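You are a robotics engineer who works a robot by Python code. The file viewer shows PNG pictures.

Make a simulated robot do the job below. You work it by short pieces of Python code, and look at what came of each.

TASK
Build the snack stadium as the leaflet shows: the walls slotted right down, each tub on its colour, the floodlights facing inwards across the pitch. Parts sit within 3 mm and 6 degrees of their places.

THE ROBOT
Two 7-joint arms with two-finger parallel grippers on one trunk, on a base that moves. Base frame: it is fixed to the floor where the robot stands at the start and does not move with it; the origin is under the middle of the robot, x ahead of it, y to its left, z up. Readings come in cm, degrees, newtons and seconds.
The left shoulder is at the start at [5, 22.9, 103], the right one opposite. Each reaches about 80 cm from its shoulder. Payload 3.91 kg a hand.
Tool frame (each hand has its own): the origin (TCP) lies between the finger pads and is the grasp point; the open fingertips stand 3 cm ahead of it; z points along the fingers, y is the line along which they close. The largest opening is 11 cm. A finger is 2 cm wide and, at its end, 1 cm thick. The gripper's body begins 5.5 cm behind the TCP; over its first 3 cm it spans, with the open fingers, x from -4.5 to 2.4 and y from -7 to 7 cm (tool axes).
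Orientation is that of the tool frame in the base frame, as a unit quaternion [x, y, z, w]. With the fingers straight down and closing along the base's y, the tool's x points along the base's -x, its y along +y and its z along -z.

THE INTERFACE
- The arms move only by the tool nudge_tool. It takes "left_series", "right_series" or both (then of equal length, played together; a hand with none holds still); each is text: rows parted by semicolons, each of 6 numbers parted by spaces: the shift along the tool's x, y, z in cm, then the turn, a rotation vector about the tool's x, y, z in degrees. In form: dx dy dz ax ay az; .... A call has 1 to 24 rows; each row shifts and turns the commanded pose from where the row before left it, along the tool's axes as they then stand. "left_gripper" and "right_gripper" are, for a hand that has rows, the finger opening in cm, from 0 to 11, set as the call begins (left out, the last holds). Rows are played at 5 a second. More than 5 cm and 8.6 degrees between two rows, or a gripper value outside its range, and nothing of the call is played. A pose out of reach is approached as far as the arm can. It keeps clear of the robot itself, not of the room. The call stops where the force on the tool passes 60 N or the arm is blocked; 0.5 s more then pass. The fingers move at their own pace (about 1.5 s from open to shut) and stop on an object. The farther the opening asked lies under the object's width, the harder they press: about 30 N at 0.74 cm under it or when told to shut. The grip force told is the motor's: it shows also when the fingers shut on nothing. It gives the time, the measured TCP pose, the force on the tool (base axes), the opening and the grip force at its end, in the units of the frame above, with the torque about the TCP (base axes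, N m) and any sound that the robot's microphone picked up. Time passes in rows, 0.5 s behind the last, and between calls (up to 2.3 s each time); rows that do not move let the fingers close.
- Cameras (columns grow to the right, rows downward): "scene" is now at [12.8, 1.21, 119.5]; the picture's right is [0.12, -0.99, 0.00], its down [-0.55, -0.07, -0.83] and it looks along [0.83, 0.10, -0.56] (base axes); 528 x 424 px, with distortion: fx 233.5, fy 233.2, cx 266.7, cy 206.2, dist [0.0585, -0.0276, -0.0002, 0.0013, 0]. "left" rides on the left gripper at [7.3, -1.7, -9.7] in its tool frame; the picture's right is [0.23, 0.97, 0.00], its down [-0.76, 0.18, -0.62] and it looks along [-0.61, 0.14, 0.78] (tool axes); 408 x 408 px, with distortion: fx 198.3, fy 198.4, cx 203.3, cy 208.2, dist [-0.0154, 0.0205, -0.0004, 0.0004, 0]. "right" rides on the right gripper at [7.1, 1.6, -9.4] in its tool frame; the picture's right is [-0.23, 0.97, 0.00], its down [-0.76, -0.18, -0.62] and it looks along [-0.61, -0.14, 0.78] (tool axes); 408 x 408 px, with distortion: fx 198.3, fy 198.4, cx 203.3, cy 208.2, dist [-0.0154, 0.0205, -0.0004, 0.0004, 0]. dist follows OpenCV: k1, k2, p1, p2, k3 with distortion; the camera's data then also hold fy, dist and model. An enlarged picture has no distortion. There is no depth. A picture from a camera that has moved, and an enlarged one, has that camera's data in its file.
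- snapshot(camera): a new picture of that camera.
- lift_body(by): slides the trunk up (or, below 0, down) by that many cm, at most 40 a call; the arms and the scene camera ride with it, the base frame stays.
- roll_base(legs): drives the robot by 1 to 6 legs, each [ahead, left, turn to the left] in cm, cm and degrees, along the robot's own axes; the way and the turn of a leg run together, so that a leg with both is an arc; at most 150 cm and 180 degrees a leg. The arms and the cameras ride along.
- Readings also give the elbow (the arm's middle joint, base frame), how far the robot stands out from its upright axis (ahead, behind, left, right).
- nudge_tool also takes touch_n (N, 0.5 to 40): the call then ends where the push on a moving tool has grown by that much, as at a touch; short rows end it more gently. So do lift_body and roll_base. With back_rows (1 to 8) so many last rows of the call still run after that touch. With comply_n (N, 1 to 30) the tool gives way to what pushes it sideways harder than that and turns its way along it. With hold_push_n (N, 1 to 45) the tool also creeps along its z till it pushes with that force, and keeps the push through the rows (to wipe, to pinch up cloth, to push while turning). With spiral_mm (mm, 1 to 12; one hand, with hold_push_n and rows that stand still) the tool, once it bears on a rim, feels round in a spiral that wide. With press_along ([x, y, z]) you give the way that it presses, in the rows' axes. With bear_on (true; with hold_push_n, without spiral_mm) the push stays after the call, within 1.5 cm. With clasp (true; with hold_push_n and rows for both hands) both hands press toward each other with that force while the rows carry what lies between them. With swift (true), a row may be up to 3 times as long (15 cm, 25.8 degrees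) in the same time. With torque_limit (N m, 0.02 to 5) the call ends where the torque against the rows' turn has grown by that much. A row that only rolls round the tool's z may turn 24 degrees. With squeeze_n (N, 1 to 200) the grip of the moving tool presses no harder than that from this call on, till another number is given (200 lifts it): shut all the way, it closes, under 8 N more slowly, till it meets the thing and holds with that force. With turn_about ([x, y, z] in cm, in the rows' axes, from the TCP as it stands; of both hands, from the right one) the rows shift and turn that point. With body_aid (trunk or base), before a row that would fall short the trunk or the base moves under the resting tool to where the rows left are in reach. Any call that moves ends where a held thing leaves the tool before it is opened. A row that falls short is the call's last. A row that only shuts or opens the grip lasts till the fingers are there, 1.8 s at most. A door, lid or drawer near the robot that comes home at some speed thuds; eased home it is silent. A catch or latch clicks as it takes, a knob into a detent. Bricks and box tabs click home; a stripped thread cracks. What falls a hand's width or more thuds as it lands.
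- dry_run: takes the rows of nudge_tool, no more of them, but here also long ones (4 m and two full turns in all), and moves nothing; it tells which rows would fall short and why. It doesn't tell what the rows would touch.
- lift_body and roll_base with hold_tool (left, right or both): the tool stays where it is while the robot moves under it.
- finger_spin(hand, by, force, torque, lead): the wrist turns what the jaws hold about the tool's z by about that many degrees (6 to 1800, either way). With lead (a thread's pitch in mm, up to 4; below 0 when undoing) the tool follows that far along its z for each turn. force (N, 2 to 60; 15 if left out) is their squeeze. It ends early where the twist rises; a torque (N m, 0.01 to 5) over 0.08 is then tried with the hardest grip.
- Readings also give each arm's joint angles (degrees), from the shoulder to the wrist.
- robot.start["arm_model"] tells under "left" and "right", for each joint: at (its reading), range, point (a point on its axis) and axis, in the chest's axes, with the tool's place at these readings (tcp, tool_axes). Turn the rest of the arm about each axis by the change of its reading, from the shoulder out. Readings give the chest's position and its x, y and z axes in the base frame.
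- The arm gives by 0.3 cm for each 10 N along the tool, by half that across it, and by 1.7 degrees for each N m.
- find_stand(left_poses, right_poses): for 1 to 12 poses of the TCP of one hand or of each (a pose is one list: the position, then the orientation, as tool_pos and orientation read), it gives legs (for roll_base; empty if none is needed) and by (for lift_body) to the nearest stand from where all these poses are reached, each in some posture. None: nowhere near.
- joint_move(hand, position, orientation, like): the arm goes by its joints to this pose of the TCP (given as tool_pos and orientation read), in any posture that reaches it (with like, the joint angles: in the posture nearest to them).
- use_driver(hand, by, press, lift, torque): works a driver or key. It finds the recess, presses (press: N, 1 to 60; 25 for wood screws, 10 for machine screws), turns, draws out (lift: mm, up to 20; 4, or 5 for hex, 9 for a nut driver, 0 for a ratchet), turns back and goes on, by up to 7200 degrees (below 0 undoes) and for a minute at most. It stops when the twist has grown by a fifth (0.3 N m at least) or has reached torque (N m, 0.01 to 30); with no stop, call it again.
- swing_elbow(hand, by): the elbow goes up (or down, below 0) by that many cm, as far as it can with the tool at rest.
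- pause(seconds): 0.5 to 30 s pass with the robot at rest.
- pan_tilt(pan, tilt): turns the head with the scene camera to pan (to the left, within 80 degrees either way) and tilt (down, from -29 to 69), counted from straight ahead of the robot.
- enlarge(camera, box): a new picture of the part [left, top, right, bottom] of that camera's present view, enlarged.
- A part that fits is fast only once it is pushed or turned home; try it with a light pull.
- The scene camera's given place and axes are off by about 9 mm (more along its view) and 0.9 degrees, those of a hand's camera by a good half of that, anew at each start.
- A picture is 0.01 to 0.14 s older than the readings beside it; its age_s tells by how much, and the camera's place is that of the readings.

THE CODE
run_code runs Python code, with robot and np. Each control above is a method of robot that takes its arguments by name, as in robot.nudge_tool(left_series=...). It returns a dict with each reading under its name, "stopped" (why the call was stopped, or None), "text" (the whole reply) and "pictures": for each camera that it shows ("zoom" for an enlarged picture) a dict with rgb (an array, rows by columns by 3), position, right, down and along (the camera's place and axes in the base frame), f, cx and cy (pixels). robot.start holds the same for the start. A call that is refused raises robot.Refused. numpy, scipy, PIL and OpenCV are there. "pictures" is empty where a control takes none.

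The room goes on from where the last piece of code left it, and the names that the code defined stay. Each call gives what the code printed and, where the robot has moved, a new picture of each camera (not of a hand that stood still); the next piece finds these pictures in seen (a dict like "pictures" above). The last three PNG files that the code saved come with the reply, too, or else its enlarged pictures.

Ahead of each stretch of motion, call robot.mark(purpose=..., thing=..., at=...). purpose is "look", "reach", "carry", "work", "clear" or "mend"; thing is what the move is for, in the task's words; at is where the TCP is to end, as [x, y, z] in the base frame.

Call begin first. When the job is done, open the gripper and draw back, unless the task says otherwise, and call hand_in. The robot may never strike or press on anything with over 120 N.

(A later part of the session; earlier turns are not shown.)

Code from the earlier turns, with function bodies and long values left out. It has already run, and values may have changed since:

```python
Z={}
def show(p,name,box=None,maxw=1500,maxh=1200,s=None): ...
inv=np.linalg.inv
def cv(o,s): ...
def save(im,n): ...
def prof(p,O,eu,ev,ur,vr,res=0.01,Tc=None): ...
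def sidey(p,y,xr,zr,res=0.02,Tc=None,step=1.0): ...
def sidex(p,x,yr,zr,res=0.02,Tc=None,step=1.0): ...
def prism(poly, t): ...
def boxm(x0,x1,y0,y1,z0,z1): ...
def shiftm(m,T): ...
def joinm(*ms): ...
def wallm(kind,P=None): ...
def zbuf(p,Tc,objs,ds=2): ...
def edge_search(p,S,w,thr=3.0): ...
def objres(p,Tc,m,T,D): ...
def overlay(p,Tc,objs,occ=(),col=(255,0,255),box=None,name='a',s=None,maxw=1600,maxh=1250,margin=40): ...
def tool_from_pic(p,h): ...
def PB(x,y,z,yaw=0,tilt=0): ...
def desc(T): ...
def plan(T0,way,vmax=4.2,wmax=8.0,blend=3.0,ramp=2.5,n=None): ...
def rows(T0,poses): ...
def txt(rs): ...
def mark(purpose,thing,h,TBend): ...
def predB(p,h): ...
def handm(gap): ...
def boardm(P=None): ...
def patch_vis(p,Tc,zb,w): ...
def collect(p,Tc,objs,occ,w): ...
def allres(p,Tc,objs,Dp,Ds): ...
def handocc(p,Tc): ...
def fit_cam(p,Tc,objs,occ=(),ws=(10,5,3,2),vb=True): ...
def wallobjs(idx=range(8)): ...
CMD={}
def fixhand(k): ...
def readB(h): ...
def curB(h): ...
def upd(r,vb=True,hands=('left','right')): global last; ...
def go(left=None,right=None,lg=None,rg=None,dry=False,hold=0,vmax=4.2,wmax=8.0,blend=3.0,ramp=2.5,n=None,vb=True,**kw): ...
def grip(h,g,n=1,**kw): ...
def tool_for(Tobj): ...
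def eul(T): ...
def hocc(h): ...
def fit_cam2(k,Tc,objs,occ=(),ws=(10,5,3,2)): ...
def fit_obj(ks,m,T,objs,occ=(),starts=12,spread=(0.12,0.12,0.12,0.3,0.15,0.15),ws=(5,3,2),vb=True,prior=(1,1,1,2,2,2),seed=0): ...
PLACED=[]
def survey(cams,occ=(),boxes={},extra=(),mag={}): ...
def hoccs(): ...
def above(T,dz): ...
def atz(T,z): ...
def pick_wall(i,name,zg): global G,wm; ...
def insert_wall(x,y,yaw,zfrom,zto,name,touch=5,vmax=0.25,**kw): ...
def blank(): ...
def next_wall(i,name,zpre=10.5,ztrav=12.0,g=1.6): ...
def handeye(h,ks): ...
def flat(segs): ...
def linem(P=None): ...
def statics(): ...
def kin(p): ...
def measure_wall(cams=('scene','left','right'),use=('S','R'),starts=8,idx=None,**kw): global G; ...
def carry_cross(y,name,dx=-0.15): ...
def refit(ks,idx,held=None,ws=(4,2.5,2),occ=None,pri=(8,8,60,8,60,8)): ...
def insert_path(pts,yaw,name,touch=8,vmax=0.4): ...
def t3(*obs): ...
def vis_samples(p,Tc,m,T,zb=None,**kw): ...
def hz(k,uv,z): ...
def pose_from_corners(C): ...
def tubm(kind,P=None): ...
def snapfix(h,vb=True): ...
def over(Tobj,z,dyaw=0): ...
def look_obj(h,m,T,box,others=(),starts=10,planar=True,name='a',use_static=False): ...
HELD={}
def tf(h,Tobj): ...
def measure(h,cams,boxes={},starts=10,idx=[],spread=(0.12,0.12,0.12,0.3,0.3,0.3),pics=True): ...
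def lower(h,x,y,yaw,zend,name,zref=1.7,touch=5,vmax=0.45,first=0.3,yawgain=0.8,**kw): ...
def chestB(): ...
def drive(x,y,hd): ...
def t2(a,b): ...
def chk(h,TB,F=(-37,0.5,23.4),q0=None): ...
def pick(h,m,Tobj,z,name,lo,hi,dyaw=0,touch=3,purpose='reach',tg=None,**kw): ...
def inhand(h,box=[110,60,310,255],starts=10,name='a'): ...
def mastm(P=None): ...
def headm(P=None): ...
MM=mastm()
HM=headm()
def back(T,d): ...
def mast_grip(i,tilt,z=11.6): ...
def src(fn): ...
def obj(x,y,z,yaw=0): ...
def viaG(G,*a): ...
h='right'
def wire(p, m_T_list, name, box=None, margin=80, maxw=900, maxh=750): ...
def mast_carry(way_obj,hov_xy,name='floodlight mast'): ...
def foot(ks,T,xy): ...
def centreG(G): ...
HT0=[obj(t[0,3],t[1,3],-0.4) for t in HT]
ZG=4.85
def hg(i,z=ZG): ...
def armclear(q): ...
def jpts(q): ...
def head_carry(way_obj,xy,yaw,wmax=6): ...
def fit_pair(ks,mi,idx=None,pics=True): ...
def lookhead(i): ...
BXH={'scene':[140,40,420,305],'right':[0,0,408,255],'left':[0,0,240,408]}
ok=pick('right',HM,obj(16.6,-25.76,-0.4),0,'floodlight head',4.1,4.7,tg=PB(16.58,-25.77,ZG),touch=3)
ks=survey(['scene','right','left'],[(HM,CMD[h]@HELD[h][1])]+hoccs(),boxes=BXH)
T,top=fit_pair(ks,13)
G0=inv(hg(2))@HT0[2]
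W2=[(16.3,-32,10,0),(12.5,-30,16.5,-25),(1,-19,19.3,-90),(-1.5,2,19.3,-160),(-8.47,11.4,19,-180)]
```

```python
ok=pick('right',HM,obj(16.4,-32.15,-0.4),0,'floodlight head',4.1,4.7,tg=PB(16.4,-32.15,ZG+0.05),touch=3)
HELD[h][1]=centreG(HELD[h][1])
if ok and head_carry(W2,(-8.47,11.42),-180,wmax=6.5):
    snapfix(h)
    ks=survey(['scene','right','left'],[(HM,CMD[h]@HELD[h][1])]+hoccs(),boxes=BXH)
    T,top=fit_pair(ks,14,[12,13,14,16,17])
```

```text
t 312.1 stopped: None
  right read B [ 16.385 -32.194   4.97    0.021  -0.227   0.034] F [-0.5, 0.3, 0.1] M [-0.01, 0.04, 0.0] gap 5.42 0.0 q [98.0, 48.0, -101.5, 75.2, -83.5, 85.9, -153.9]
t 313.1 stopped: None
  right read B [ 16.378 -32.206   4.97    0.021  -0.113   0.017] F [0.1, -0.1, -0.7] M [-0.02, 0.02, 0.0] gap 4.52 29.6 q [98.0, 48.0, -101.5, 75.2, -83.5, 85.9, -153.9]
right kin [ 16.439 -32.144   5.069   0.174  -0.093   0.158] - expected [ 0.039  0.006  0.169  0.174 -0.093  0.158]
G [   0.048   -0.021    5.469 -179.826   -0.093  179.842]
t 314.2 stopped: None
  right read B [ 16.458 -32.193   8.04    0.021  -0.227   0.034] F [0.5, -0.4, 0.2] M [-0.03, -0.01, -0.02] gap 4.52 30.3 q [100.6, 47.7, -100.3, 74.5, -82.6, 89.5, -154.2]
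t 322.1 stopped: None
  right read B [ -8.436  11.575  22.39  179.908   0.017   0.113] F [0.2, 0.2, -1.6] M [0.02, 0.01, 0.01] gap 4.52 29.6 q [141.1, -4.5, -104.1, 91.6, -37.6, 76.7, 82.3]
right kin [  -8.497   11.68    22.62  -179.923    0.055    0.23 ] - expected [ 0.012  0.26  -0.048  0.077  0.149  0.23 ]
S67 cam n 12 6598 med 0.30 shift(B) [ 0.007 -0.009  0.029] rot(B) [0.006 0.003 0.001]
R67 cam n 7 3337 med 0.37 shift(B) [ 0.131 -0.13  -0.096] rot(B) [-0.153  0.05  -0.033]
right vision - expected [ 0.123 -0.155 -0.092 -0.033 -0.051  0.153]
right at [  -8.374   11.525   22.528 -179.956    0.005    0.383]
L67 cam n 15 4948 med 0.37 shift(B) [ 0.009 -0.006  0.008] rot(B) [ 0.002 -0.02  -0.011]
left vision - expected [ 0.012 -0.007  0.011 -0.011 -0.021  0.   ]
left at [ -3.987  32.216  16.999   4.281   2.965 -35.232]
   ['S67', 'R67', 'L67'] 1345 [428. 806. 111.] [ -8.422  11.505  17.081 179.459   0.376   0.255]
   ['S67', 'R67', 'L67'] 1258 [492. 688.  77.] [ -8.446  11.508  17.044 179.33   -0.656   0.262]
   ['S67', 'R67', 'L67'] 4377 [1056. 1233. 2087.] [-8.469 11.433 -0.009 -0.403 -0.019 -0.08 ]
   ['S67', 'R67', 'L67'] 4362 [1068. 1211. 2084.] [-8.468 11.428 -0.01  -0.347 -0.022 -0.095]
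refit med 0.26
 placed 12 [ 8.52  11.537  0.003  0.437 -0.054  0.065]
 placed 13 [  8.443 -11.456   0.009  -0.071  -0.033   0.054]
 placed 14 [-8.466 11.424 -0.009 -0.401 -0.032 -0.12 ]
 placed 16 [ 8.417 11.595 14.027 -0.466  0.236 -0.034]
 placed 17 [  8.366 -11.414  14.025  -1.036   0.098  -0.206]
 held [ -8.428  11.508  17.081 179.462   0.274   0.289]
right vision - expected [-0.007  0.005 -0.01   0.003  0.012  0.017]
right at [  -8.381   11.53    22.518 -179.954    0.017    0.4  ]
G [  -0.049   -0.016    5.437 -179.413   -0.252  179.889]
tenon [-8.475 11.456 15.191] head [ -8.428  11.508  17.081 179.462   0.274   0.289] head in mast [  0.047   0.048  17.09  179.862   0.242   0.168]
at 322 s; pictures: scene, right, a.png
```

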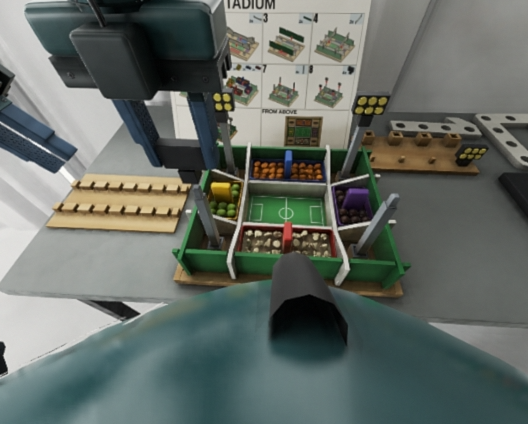

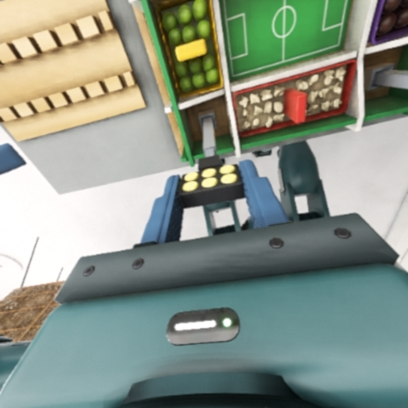

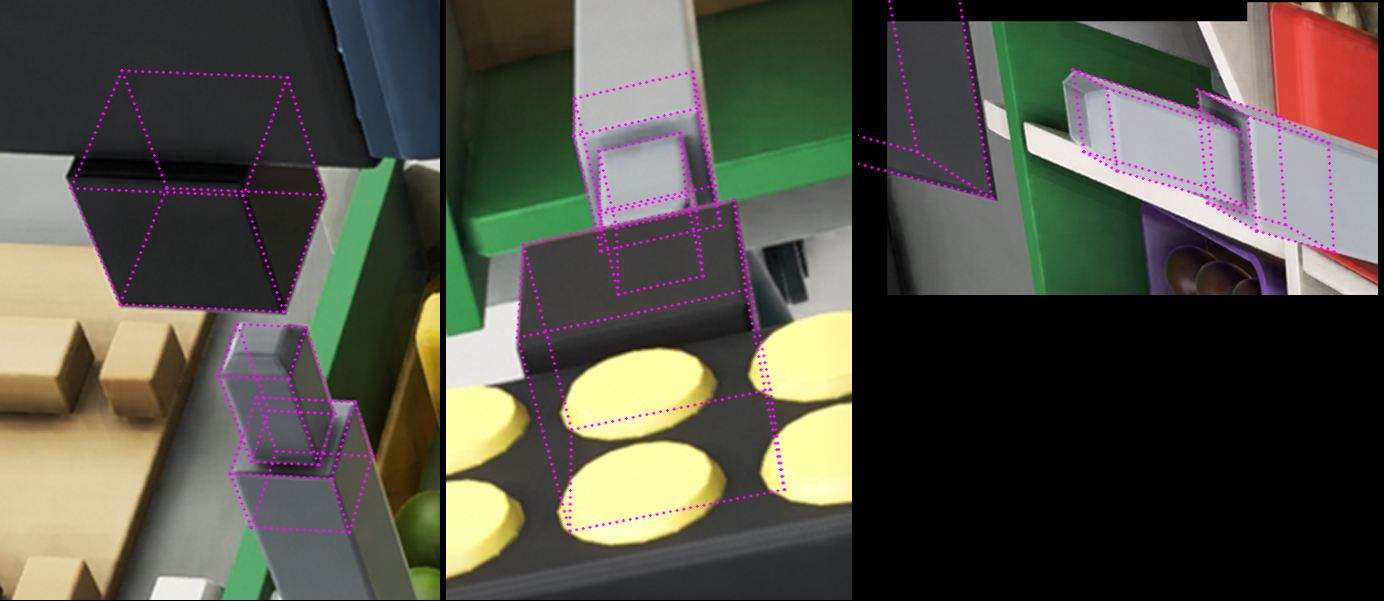

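```python
r=lower(h,top[0],top[1],180,13.6,'floodlight head',zref=0.3,touch=5,vmax=0.4,first=0.5,yawgain=0.5)
ks=survey(['scene','right','left'],[(HM,CMD[h]@HELD[h][1])]+hoccs(),boxes=BXH)
T,top=fit_pair(ks,14)
```

```text
t 324.8 stopped: stopped in row 11 (right hand): the force on the tool changed by as much as was asked; the commanded pose now lies on the row's line, as far along as the tool got
  right read B [  -8.526   11.422   19.47  -179.979    0.017    0.113] F [-0.2, 0.2, 0.5] M [-0.01, 0.02, -0.01] gap 4.52 30.2 q [139.3, -5.1, -106.1, 94.8, -39.7, 72.2, 83.8]
  >> ["stopped in row 11 (right hand): the force on the tool changed by as much as was asked; the commanded pose now lies on the row's line, as far along as the tool got"]
  !! pose from readings right 0.45
right kin [  -8.462   11.493   19.479 -179.91    -0.021    0.253] - expected [ 0.064  0.071  0.009  0.068 -0.038  0.139]
obj est [ -8.512  11.485  14.042 179.504   0.234   0.142]
S68 cam n 12 6157 med 0.28 shift(B) [-0.003  0.003 -0.008] rot(B) [-0.    -0.007  0.001]
R68 cam n 12 2945 med 0.38 shift(B) [ 0.097 -0.019 -0.006] rot(B) [-0.115 -0.024 -0.008]
right vision - expected [ 0.102 -0.039 -0.011 -0.008  0.023  0.115]
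right at [  -8.36    11.454   19.468 -179.918    0.003    0.368]
L68 cam n 14 4685 med 0.35 shift(B) [-0.004  0.002 -0.008] rot(B) [0.    0.016 0.011]
left vision - expected [-0.006  0.004 -0.01   0.011  0.016  0.001]
left at [ -3.993  32.22   16.989   4.292   2.981 -35.23 ]
   ['S68', 'R68', 'L68'] 1381 [458. 788. 135.] [ -8.41   11.444  14.022 179.304   0.359   0.101]
   ['S68', 'R68', 'L68'] 1358 [450. 788. 121.] [ -8.413  11.447  14.02  179.277   0.33    0.052]
   ['S68', 'R68', 'L68'] 3340 [ 862.  843. 1636.] [-8.466 11.423 -0.156 -0.355 -0.038 -0.207]
   ['S68', 'R68', 'L68'] 3329 [ 869.  844. 1616.] [-8.466 11.42  -0.094 -0.324 -0.044 -0.221]
refit med 0.27
 placed 14 [-8.465 11.415 -0.15  -0.346 -0.043 -0.262]
 held [ -8.408  11.447  14.013 179.323   0.305   0.174]
right vision - expected [ 0.003  0.009 -0.01   0.004 -0.018  0.03 ]
right at [  -8.357   11.462   19.458 -179.914   -0.015    0.398]
G [  -0.05    -0.022    5.445 -179.235   -0.314  179.776]
tenon [-8.476 11.484 15.05 ] head [ -8.408  11.447  14.013 179.323   0.305   0.174] head in mast [  0.067  -0.032  14.163 179.668   0.26   -0.087]
at 325 s; pictures: scene, right, a.png
```

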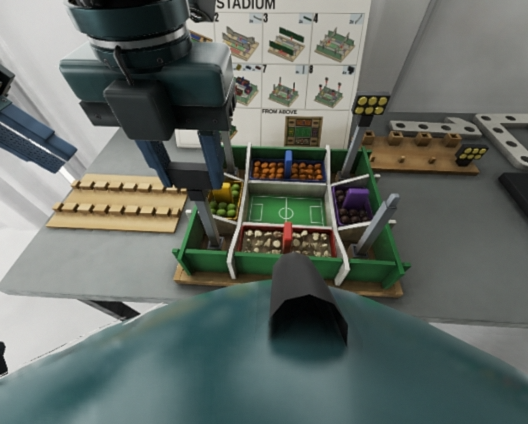

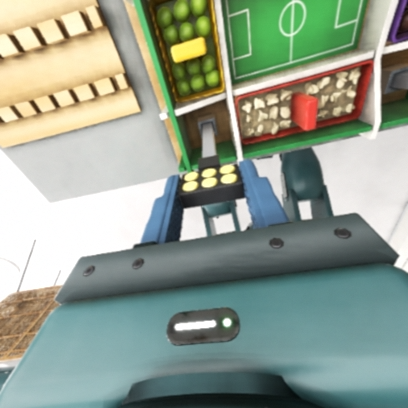

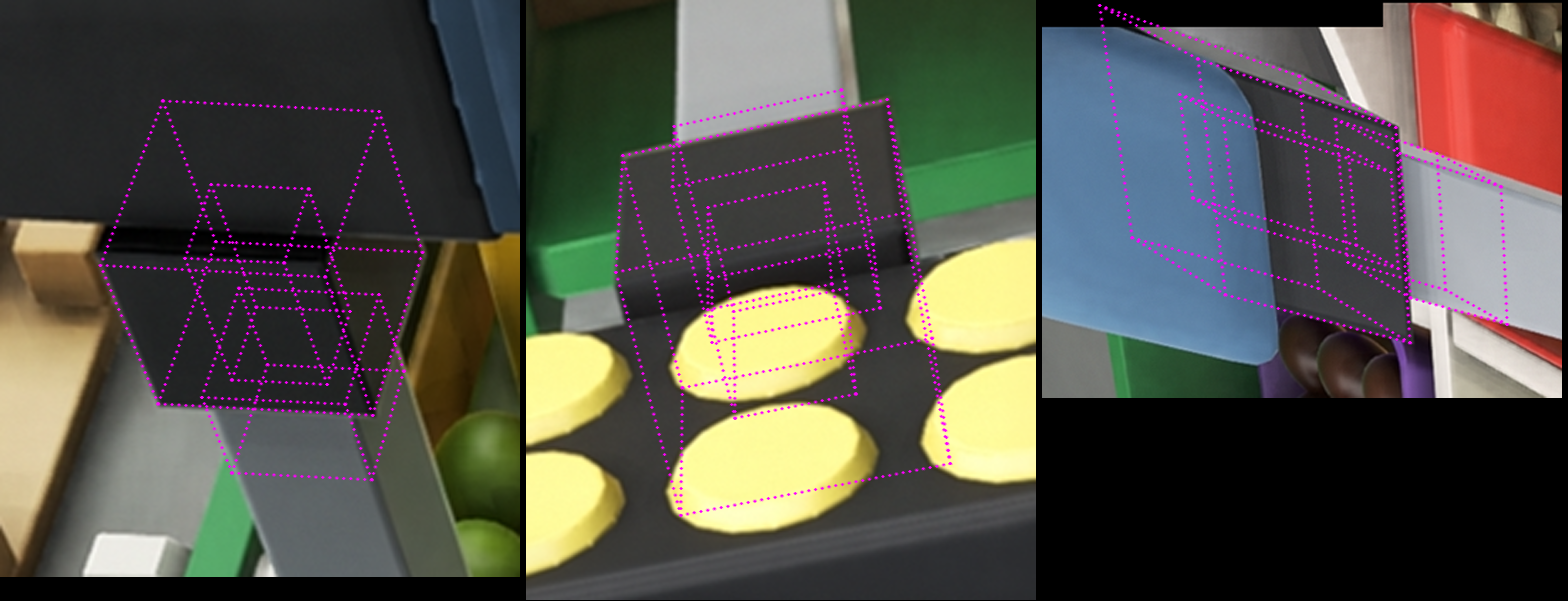

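```python
Tm=PLACED[14][1].copy(); Tm[2,3]=0; PLACED[14]=(MM,Tm)
PLACED.append((HM,T.copy()))
way=[above(CMD[h],5.3),PB(-3,0,25,-140),PB(3,-20,25,-80),PB(14,-35.5,20,-22),hg(3,13),hg(3,9)]
r=go(right=way+[hg(3)],dry=True)
if 'every row is in reach' in r['text']:
    mark('clear','floodlight head',h,way[0])
    grip(h,5.4)
    mark('reach','floodlight head',h,hg(3,9))
    r=go(right=way,vmax=4.0,wmax=8,ramp=3.5,blend=2.0)
    snapfix(h)
    Th=lookhead(3)
    G0=inv(hg(3))@HT0[3]
    W3=[(16.3,-38.4,8,0),(12.5,-35,15,-35),(2,-24,19.3,-110),(-8.46,-11.57,19,-180)]
    r=go(right=[hg(3),hg(3,8)]+[viaG(G0,*w) for w in W3]+[viaG(G0,-8.46,-11.57,14,-180)],dry=True)
```

```text
28 rows; every row is in reach
t 325.3 stopped: None
  right read B [  -8.52    11.267   19.34  -179.979    0.017    0.113] F [-0.5, -0.9, 0.8] M [0.0, -0.01, 0.01] gap 5.44 0.0 q [139.3, -5.0, -106.1, 95.1, -39.8, 72.2, 83.8]
t 331.8 stopped: None
  right read B [ 16.335 -38.69    8.97   -0.092   0.244   0.079] F [0.1, 0.5, 0.0] M [0.02, 0.01, 0.0] gap 5.44 0.1 q [99.3, 51.5, -97.1, 68.0, -84.6, 92.5, -164.0]
right kin [ 16.46  -38.629   8.882  -0.002   0.226   0.193] - expected [-0.055 -0.025 -0.118 -0.002  0.226  0.193]
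   ['R69'] 913 [913.] [ 16.222 -38.582  -0.425  -0.335   1.965  -0.001]
   ['R69'] 910 [910.] [ 16.36  -38.608  -0.384  -0.521  -0.12   -0.371]
   ['R69'] 910 [910.] [ 16.36  -38.609  -0.384  -0.526  -0.124  -0.389]
a origin 481 437 scale 0.8963
hand [ 16.46  -38.629   8.882  -0.002   0.226   0.193] head in hand [   0.202    0.015    9.308 -179.661   -1.738  179.807]
28 rows; every row is in reach
at 332 s; pictures: scene, right, a.png
```

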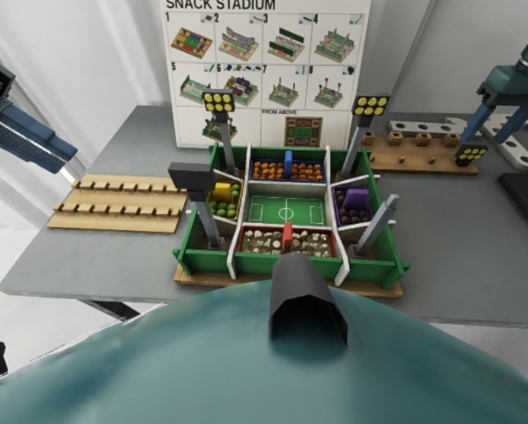

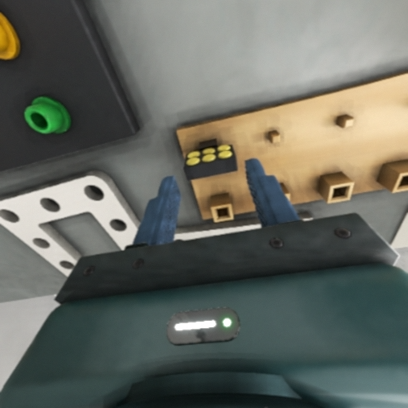

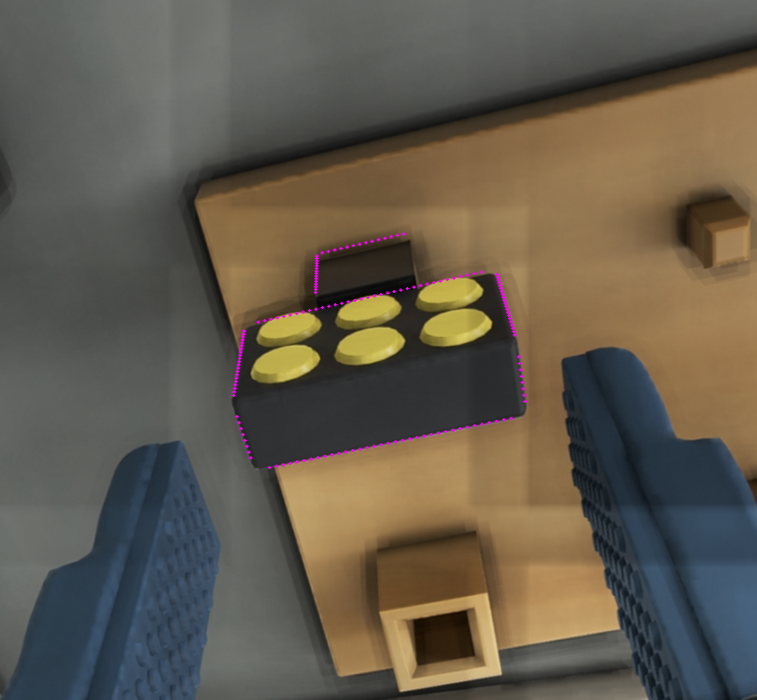

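```python
ok=pick('right',HM,obj(16.38,-38.6,-0.4),0,'floodlight head',4.1,4.7,tg=PB(16.38,-38.61,ZG),touch=3)
HELD[h][1]=centreG(HELD[h][1])
if ok and head_carry(W3,(-8.5,-11.55),-180,wmax=6.5):
    snapfix(h)
    ks=survey(['scene','right'],[(HM,CMD[h]@HELD[h][1])]+hoccs(),boxes={'scene':[140,40,470,305],'right':[0,0,408,255]})
    T,top=fit_pair(ks,15,[15,18])
```

```text
t 334.1 stopped: None
  right read B [ 16.375 -38.824   4.7     0.135   0.033   0.227] F [-0.6, -0.5, -0.5] M [0.01, 0.02, 0.0] gap 5.44 0.2 q [94.9, 52.1, -97.6, 68.8, -85.8, 87.4, -164.0]
t 335.1 stopped: None
  right read B [ 16.533 -38.619   4.64    0.135  -0.21    0.147] F [0.1, 0.4, 1.2] M [0.01, -0.03, 0.02] gap 4.52 29.9 q [94.9, 52.0, -97.6, 68.9, -85.8, 87.4, -163.9]
right kin [ 16.531 -38.587   4.88    0.292  -0.108   0.318] - expected [ 0.151  0.023  0.03   0.292 -0.108  0.318]
G [   0.161   -0.041    5.279 -179.708   -0.106  179.681]
t 336.1 stopped: None
  right read B [ 16.451 -38.728   7.79    0.248   0.017   0.113] F [-0.5, -0.3, -0.1] M [-0.01, -0.02, 0.0] gap 4.52 30.2 q [98.6, 51.7, -98.4, 68.3, -84.4, 90.4, -164.2]
t 343.8 stopped: None
  right read B [  -8.654  -11.54    22.26  -179.978    0.147    0.21 ] F [0.0, 0.1, 0.3] M [0.02, -0.01, 0.04] gap 4.52 29.7 q [137.4, 40.5, -102.3, 124.0, -49.9, 87.6, 78.3]
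right kin [  -8.613  -11.301   22.204 -179.92     0.237    0.285] - expected [ 0.038  0.249 -0.276  0.08   0.345  0.285]
S70 cam n 18 6677 med 0.29 shift(B) [-0.003  0.005  0.033] rot(B) [-0.014 -0.003  0.012]
R70 cam n 0 4550 med 0.31 shift(B) [ 0.023 -0.171  0.122] rot(B) [-0.039  0.055 -0.048]
right vision - expected [ 0.013 -0.172  0.129 -0.047 -0.055  0.039]
right at [  -8.6    -11.473   22.333 -179.967    0.182    0.323]
   ['S70', 'R70'] 1190 [462. 728.] [ -8.477 -11.486  17.158 179.417   0.298   0.2  ]
   ['S70', 'R70'] 1189 [462. 727.] [ -8.477 -11.487  17.157 179.42    0.297   0.203]
   ['S70', 'R70'] 2713 [1441. 1272.] [ -8.523 -11.53    0.008   0.367   0.088   0.123]
   ['S70', 'R70'] 2711 [1440. 1271.] [ -8.517 -11.533   0.008   0.382   0.066   0.108]
refit med 0.26
 placed 15 [ -8.534 -11.522   0.009   0.375   0.134   0.147]
 placed 18 [ -8.418  11.393  14.019 179.279  -0.125  -0.048]
 held [ -8.482 -11.488  17.16  179.419   0.224   0.229]
right vision - expected [-0.005 -0.002 -0.004  0.     0.014 -0.006]
right at [  -8.605  -11.475   22.329 -179.967    0.196    0.317]
G [   0.106   -0.015    5.169 -179.385   -0.024  179.914]
tenon [ -8.499 -11.561  15.209] head [ -8.482 -11.488  17.16  179.419   0.224   0.229] head in mast [  0.013   0.078  17.151 179.044   0.36    0.374]
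at 344 s; pictures: scene, right, a.png
```

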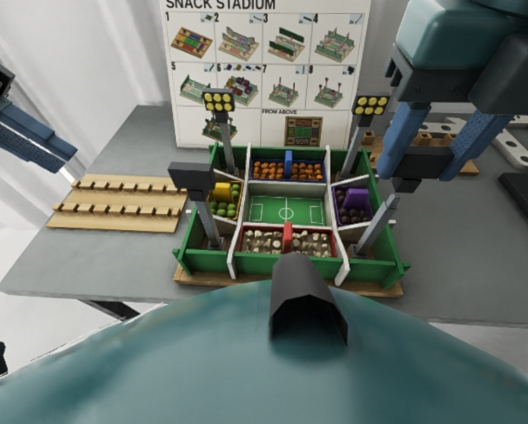

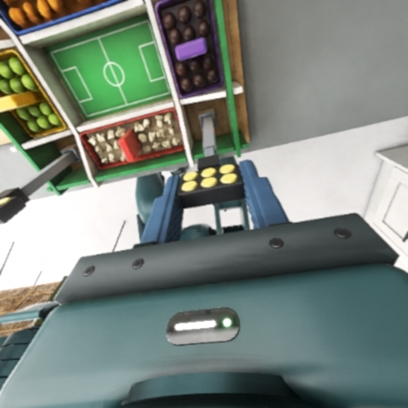

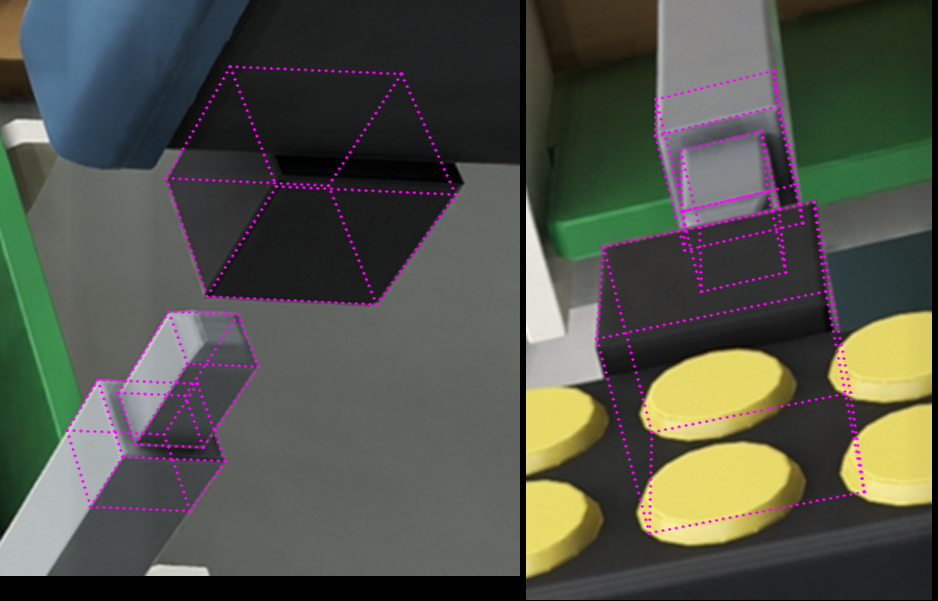

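```python
r=lower(h,top[0],top[1],180,13.6,'floodlight head',zref=0.3,touch=5,vmax=0.4,first=0.5,yawgain=0.5)
ks=survey(['scene','right'],[(HM,CMD[h]@HELD[h][1])]+hoccs(),boxes={'scene':[140,40,470,305],'right':[0,0,408,255]})
T,top=fit_pair(ks,15)
```

```text
t 346.4 stopped: stopped in row 11 (right hand): the force on the tool changed by as much as was asked; the commanded pose now lies on the row's line, as far along as the tool got
  right read B [  -8.715  -11.444   19.22  -179.978    0.147    0.21 ] F [-0.3, 0.5, 1.1] M [0.0, -0.01, -0.01] gap 4.52 29.5 q [134.4, 40.7, -104.2, 127.6, -54.1, 83.8, 80.3]
  >> ["stopped in row 11 (right hand): the force on the tool changed by as much as was asked; the commanded pose now lies on the row's line, as far along as the tool got"]
  !! pose from readings right 0.47
right kin [ -8.768 -11.427  19.26  179.99    0.173   0.351] - expected [ -0.053   0.017   0.04  359.968   0.026   0.141]
obj est [ -8.647 -11.443  14.091 179.375   0.201   0.263]
S71 cam n 21 6178 med 0.29 shift(B) [-0.013 -0.005  0.001] rot(B) [ 0.007 -0.007 -0.   ]
R71 cam n 0 4108 med 0.30 shift(B) [ 0.137  0.025 -0.073] rot(B) [0.001 0.007 0.09 ]
right vision - expected [   0.134    0.013   -0.072 -359.91    -0.007   -0.001]
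right at [  -8.634  -11.414   19.188 -179.92     0.166    0.35 ]
   ['S71', 'R71'] 1175 [445. 730.] [ -8.508 -11.425  14.013 179.322   0.377   0.144]
   ['S71', 'R71'] 1175 [443. 731.] [ -8.508 -11.424  14.013 179.313   0.376   0.14 ]
   ['S71', 'R71'] 2121 [1169.  952.] [ -8.597 -11.488   0.009   0.22    0.184  -0.177]
   ['S71', 'R71'] 2120 [1169.  951.] [ -8.594 -11.49    0.01    0.222   0.166  -0.195]
refit med 0.26
 placed 15 [ -8.587 -11.493   0.009   0.233   0.192  -0.199]
 held [ -8.509 -11.429  14.013 179.368   0.369   0.213]
right vision - expected [-0.     0.001  0.002  0.002  0.002  0.003]
right at [  -8.634  -11.413   19.19  -179.918    0.168    0.353]
G [   0.11    -0.016    5.177 -179.286   -0.197  179.862]
tenon [ -8.537 -11.44   15.209] head [ -8.509 -11.429  14.013 179.368   0.369   0.213] head in mast [  0.031   0.016  14.004 179.133   0.558   0.011]
at 346 s; pictures: scene, right, a.png
```

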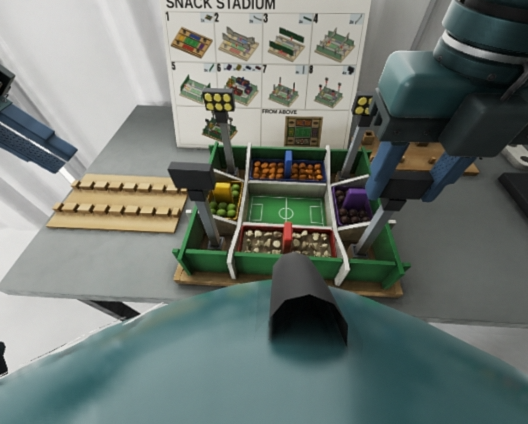

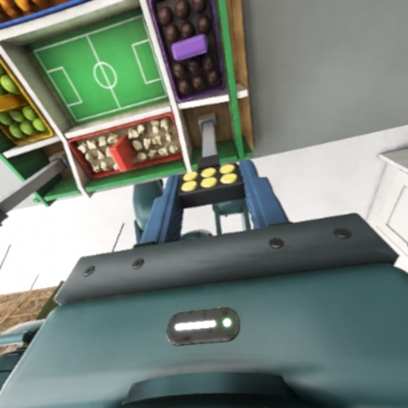

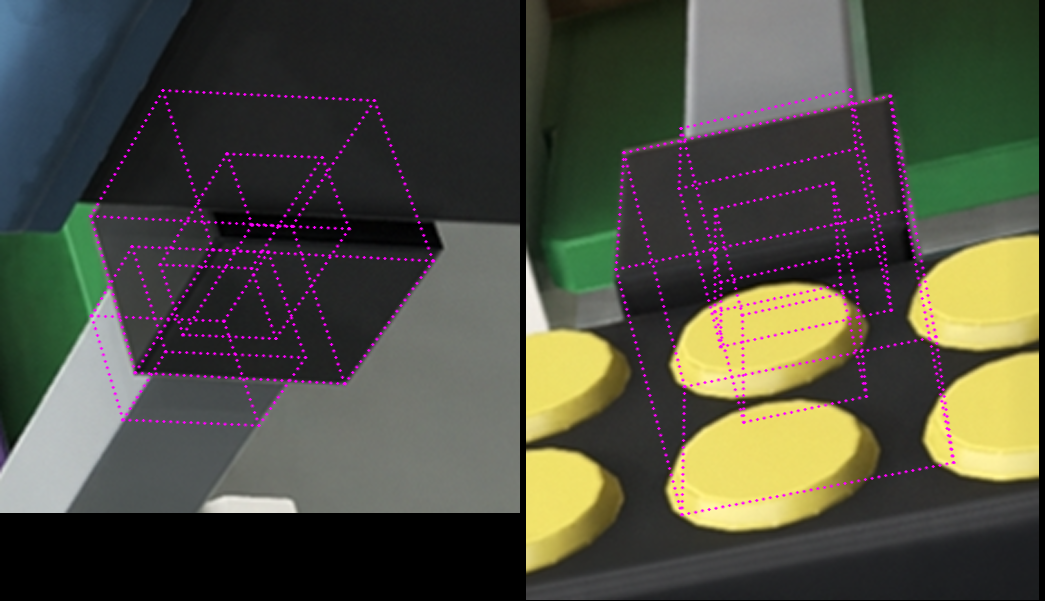

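```python
PLACED.append((HM,T.copy()))
way=[above(CMD[h],6.0),PB(-2,-30,27,-175)]
r=go(right=way,dry=True)
if 'every row is in reach' in r['text']:
    mark('clear','floodlight head',h,way[-1])
    grip(h,5.5)
    r=go(right=way,rg=7,vmax=3.6,ramp=3.5,blend=1.5)
    snapfix(h)
    ks=survey(['scene','right','left'],hoccs(),boxes={'scene':[140,60,470,305],'right':[0,0,300,255],'left':[0,0,240,408]})
    refit(ks,list(range(20)),None,ws=(3,2),pri=(5,5,5,5,5,5))
    show(Z[ks[0]],'a',maxw=1500,maxh=1150); show(Z[ks[1]],'b',maxw=1100,maxh=900); show(Z[ks[2]],'c',maxw=1100,maxh=1000)
```

```text
9 rows; every row is in reach
t 347.1 stopped: None
  right read B [  -8.712  -11.453   19.21  -179.978    0.147    0.21 ] F [0.5, -0.3, 0.0] M [0.01, 0.01, 0.0] gap 5.51 0.1 q [134.4, 40.7, -104.2, 127.6, -54.1, 83.8, 80.3]
t 349.6 stopped: None
  right read B [  -2.022  -29.999   26.74  -174.776   -0.342    0.035] F [0.0, 0.3, 0.1] M [0.01, 0.0, -0.03] gap 7.02 0.0 q [136.5, 63.5, -103.7, 107.0, -61.3, 111.0, 40.8]
right kin [  -2.015  -30.022   26.917 -174.653   -0.322    0.062] - expected [-0.015 -0.022 -0.083  0.347 -0.322  0.062]
S72 cam n 18 6739 med 0.29 shift(B) [0.016 0.007 0.054] rot(B) [-0.004  0.004 -0.016]
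R72 cam n 0 4585 med 0.44 shift(B) [ 0.044 -0.009 -0.027] rot(B) [-0.068 -0.019 -0.104]
right vision - expected [ 0.048 -0.008 -0.031 -0.105  0.013  0.07 ]
right at [  -1.967  -30.03    26.886 -174.757   -0.309    0.132]
L72 cam n 20 4790 med 0.36 shift(B) [0.012 0.003 0.004] rot(B) [-0.004  0.002  0.003]
left vision - expected [ 0.012  0.003  0.004  0.003  0.002 -0.003]
left at [ -3.982  32.222  16.993   4.295   2.983 -35.234]
refit med 0.16
 placed 0 [ 4.981 -0.005 -0.57  89.886 -0.107  0.099]
 placed 1 [-4.999 -0.018 -0.568 89.87  -0.087  0.075]
 placed 2 [11.965 -0.016 -0.603 89.89  -0.092  0.43 ]
 placed 3 [-11.999  -0.01   -0.584  89.819  -0.063   0.131]
 placed 4 [-0.015 -7.964  0.004 -0.001  0.032 -0.104]
 placed 5 [ 0.002  8.043  0.03  -0.003  0.028 -0.051]
 placed 6 [ -0.083 -14.996  -0.007   0.006   0.076  -0.098]
 placed 7 [ 0.079 14.972  0.036 -0.069  0.037 -0.202]
 placed 8 [8.356 0.003 0.162 0.211 0.116 0.137]
 placed 9 [-8.427  0.036  0.153  0.114  0.045  0.15 ]
 placed 10 [  0.019  11.5     0.187 -90.162   0.304   0.056]
 placed 11 [ -0.086 -11.451   0.165  89.925  -0.22   -0.065]
 placed 12 [ 8.531 11.522  0.003  0.475 -0.09   0.076]
 placed 13 [  8.453 -11.467   0.009   0.159   0.026   0.074]
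 placed 14 [-8.454 11.414  0.    -0.263  0.003 -0.22 ]
 placed 15 [ -8.484 -11.549   0.009   0.34    0.057   0.009]
 placed 16 [ 8.438 11.561 14.03  -0.381  0.168  0.013]
 placed 17 [  8.401 -11.439  13.995  -0.984   0.084  -0.352]
 placed 18 [ -8.412  11.39   14.047 179.199  -0.461  -0.111]
 placed 19 [ -8.49  -11.513  14.012 179.229   0.125   0.26 ]
a origin 0 0 scale 0.7641
b origin 0 0 scale 0.5937
c origin 0 0 scale 0.4117
at 350 s; pictures: scene, right, a.png, b.png, c.png
```

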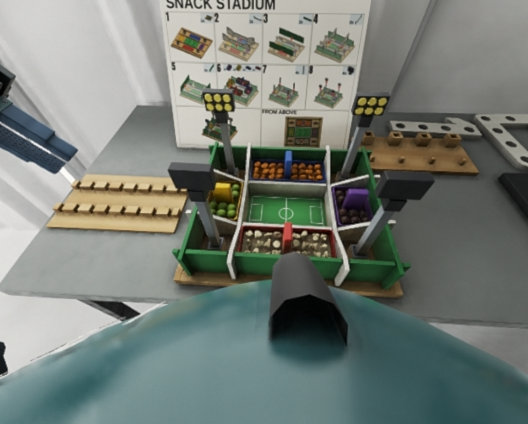

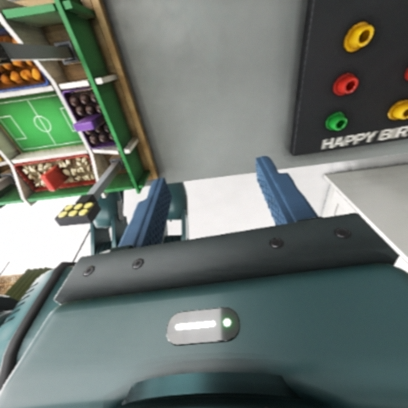

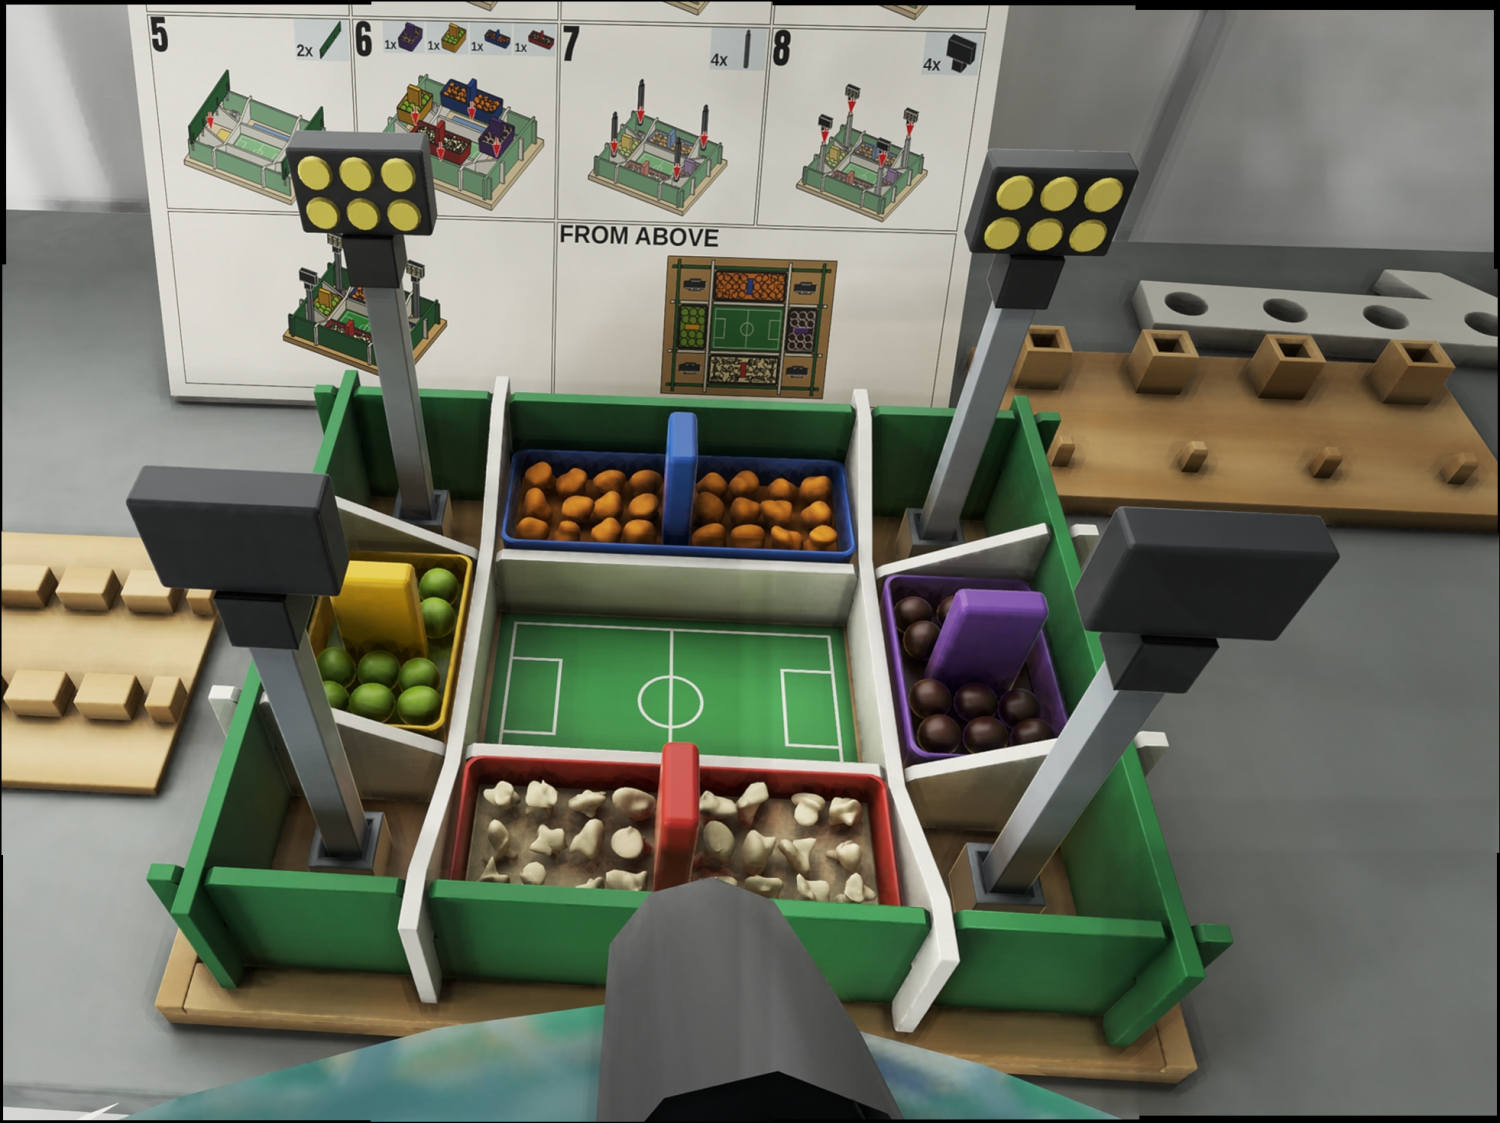

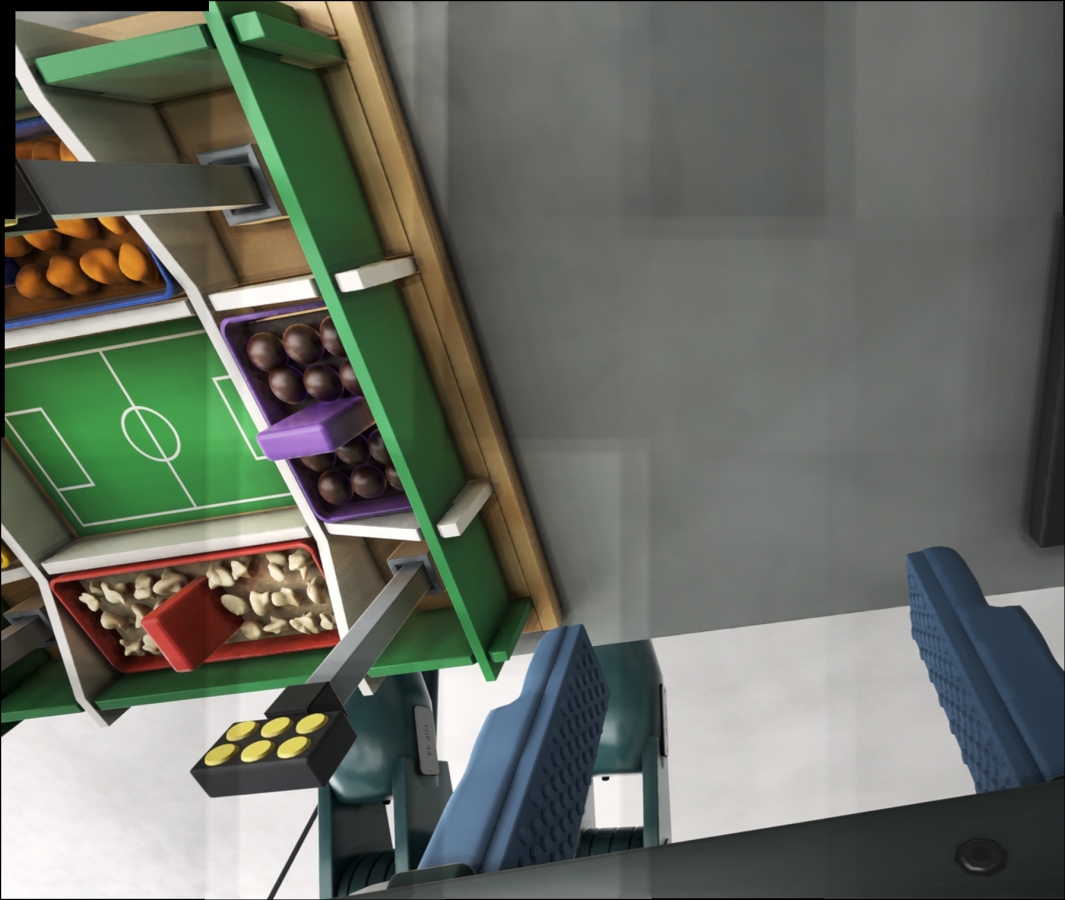

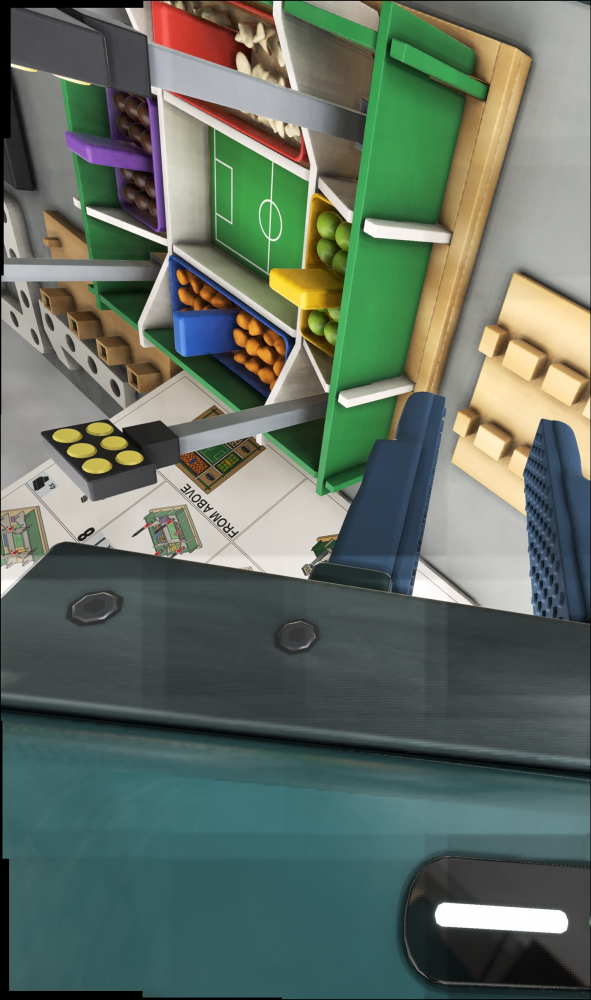

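Request:
hand_in()

```text
Handed in.
```

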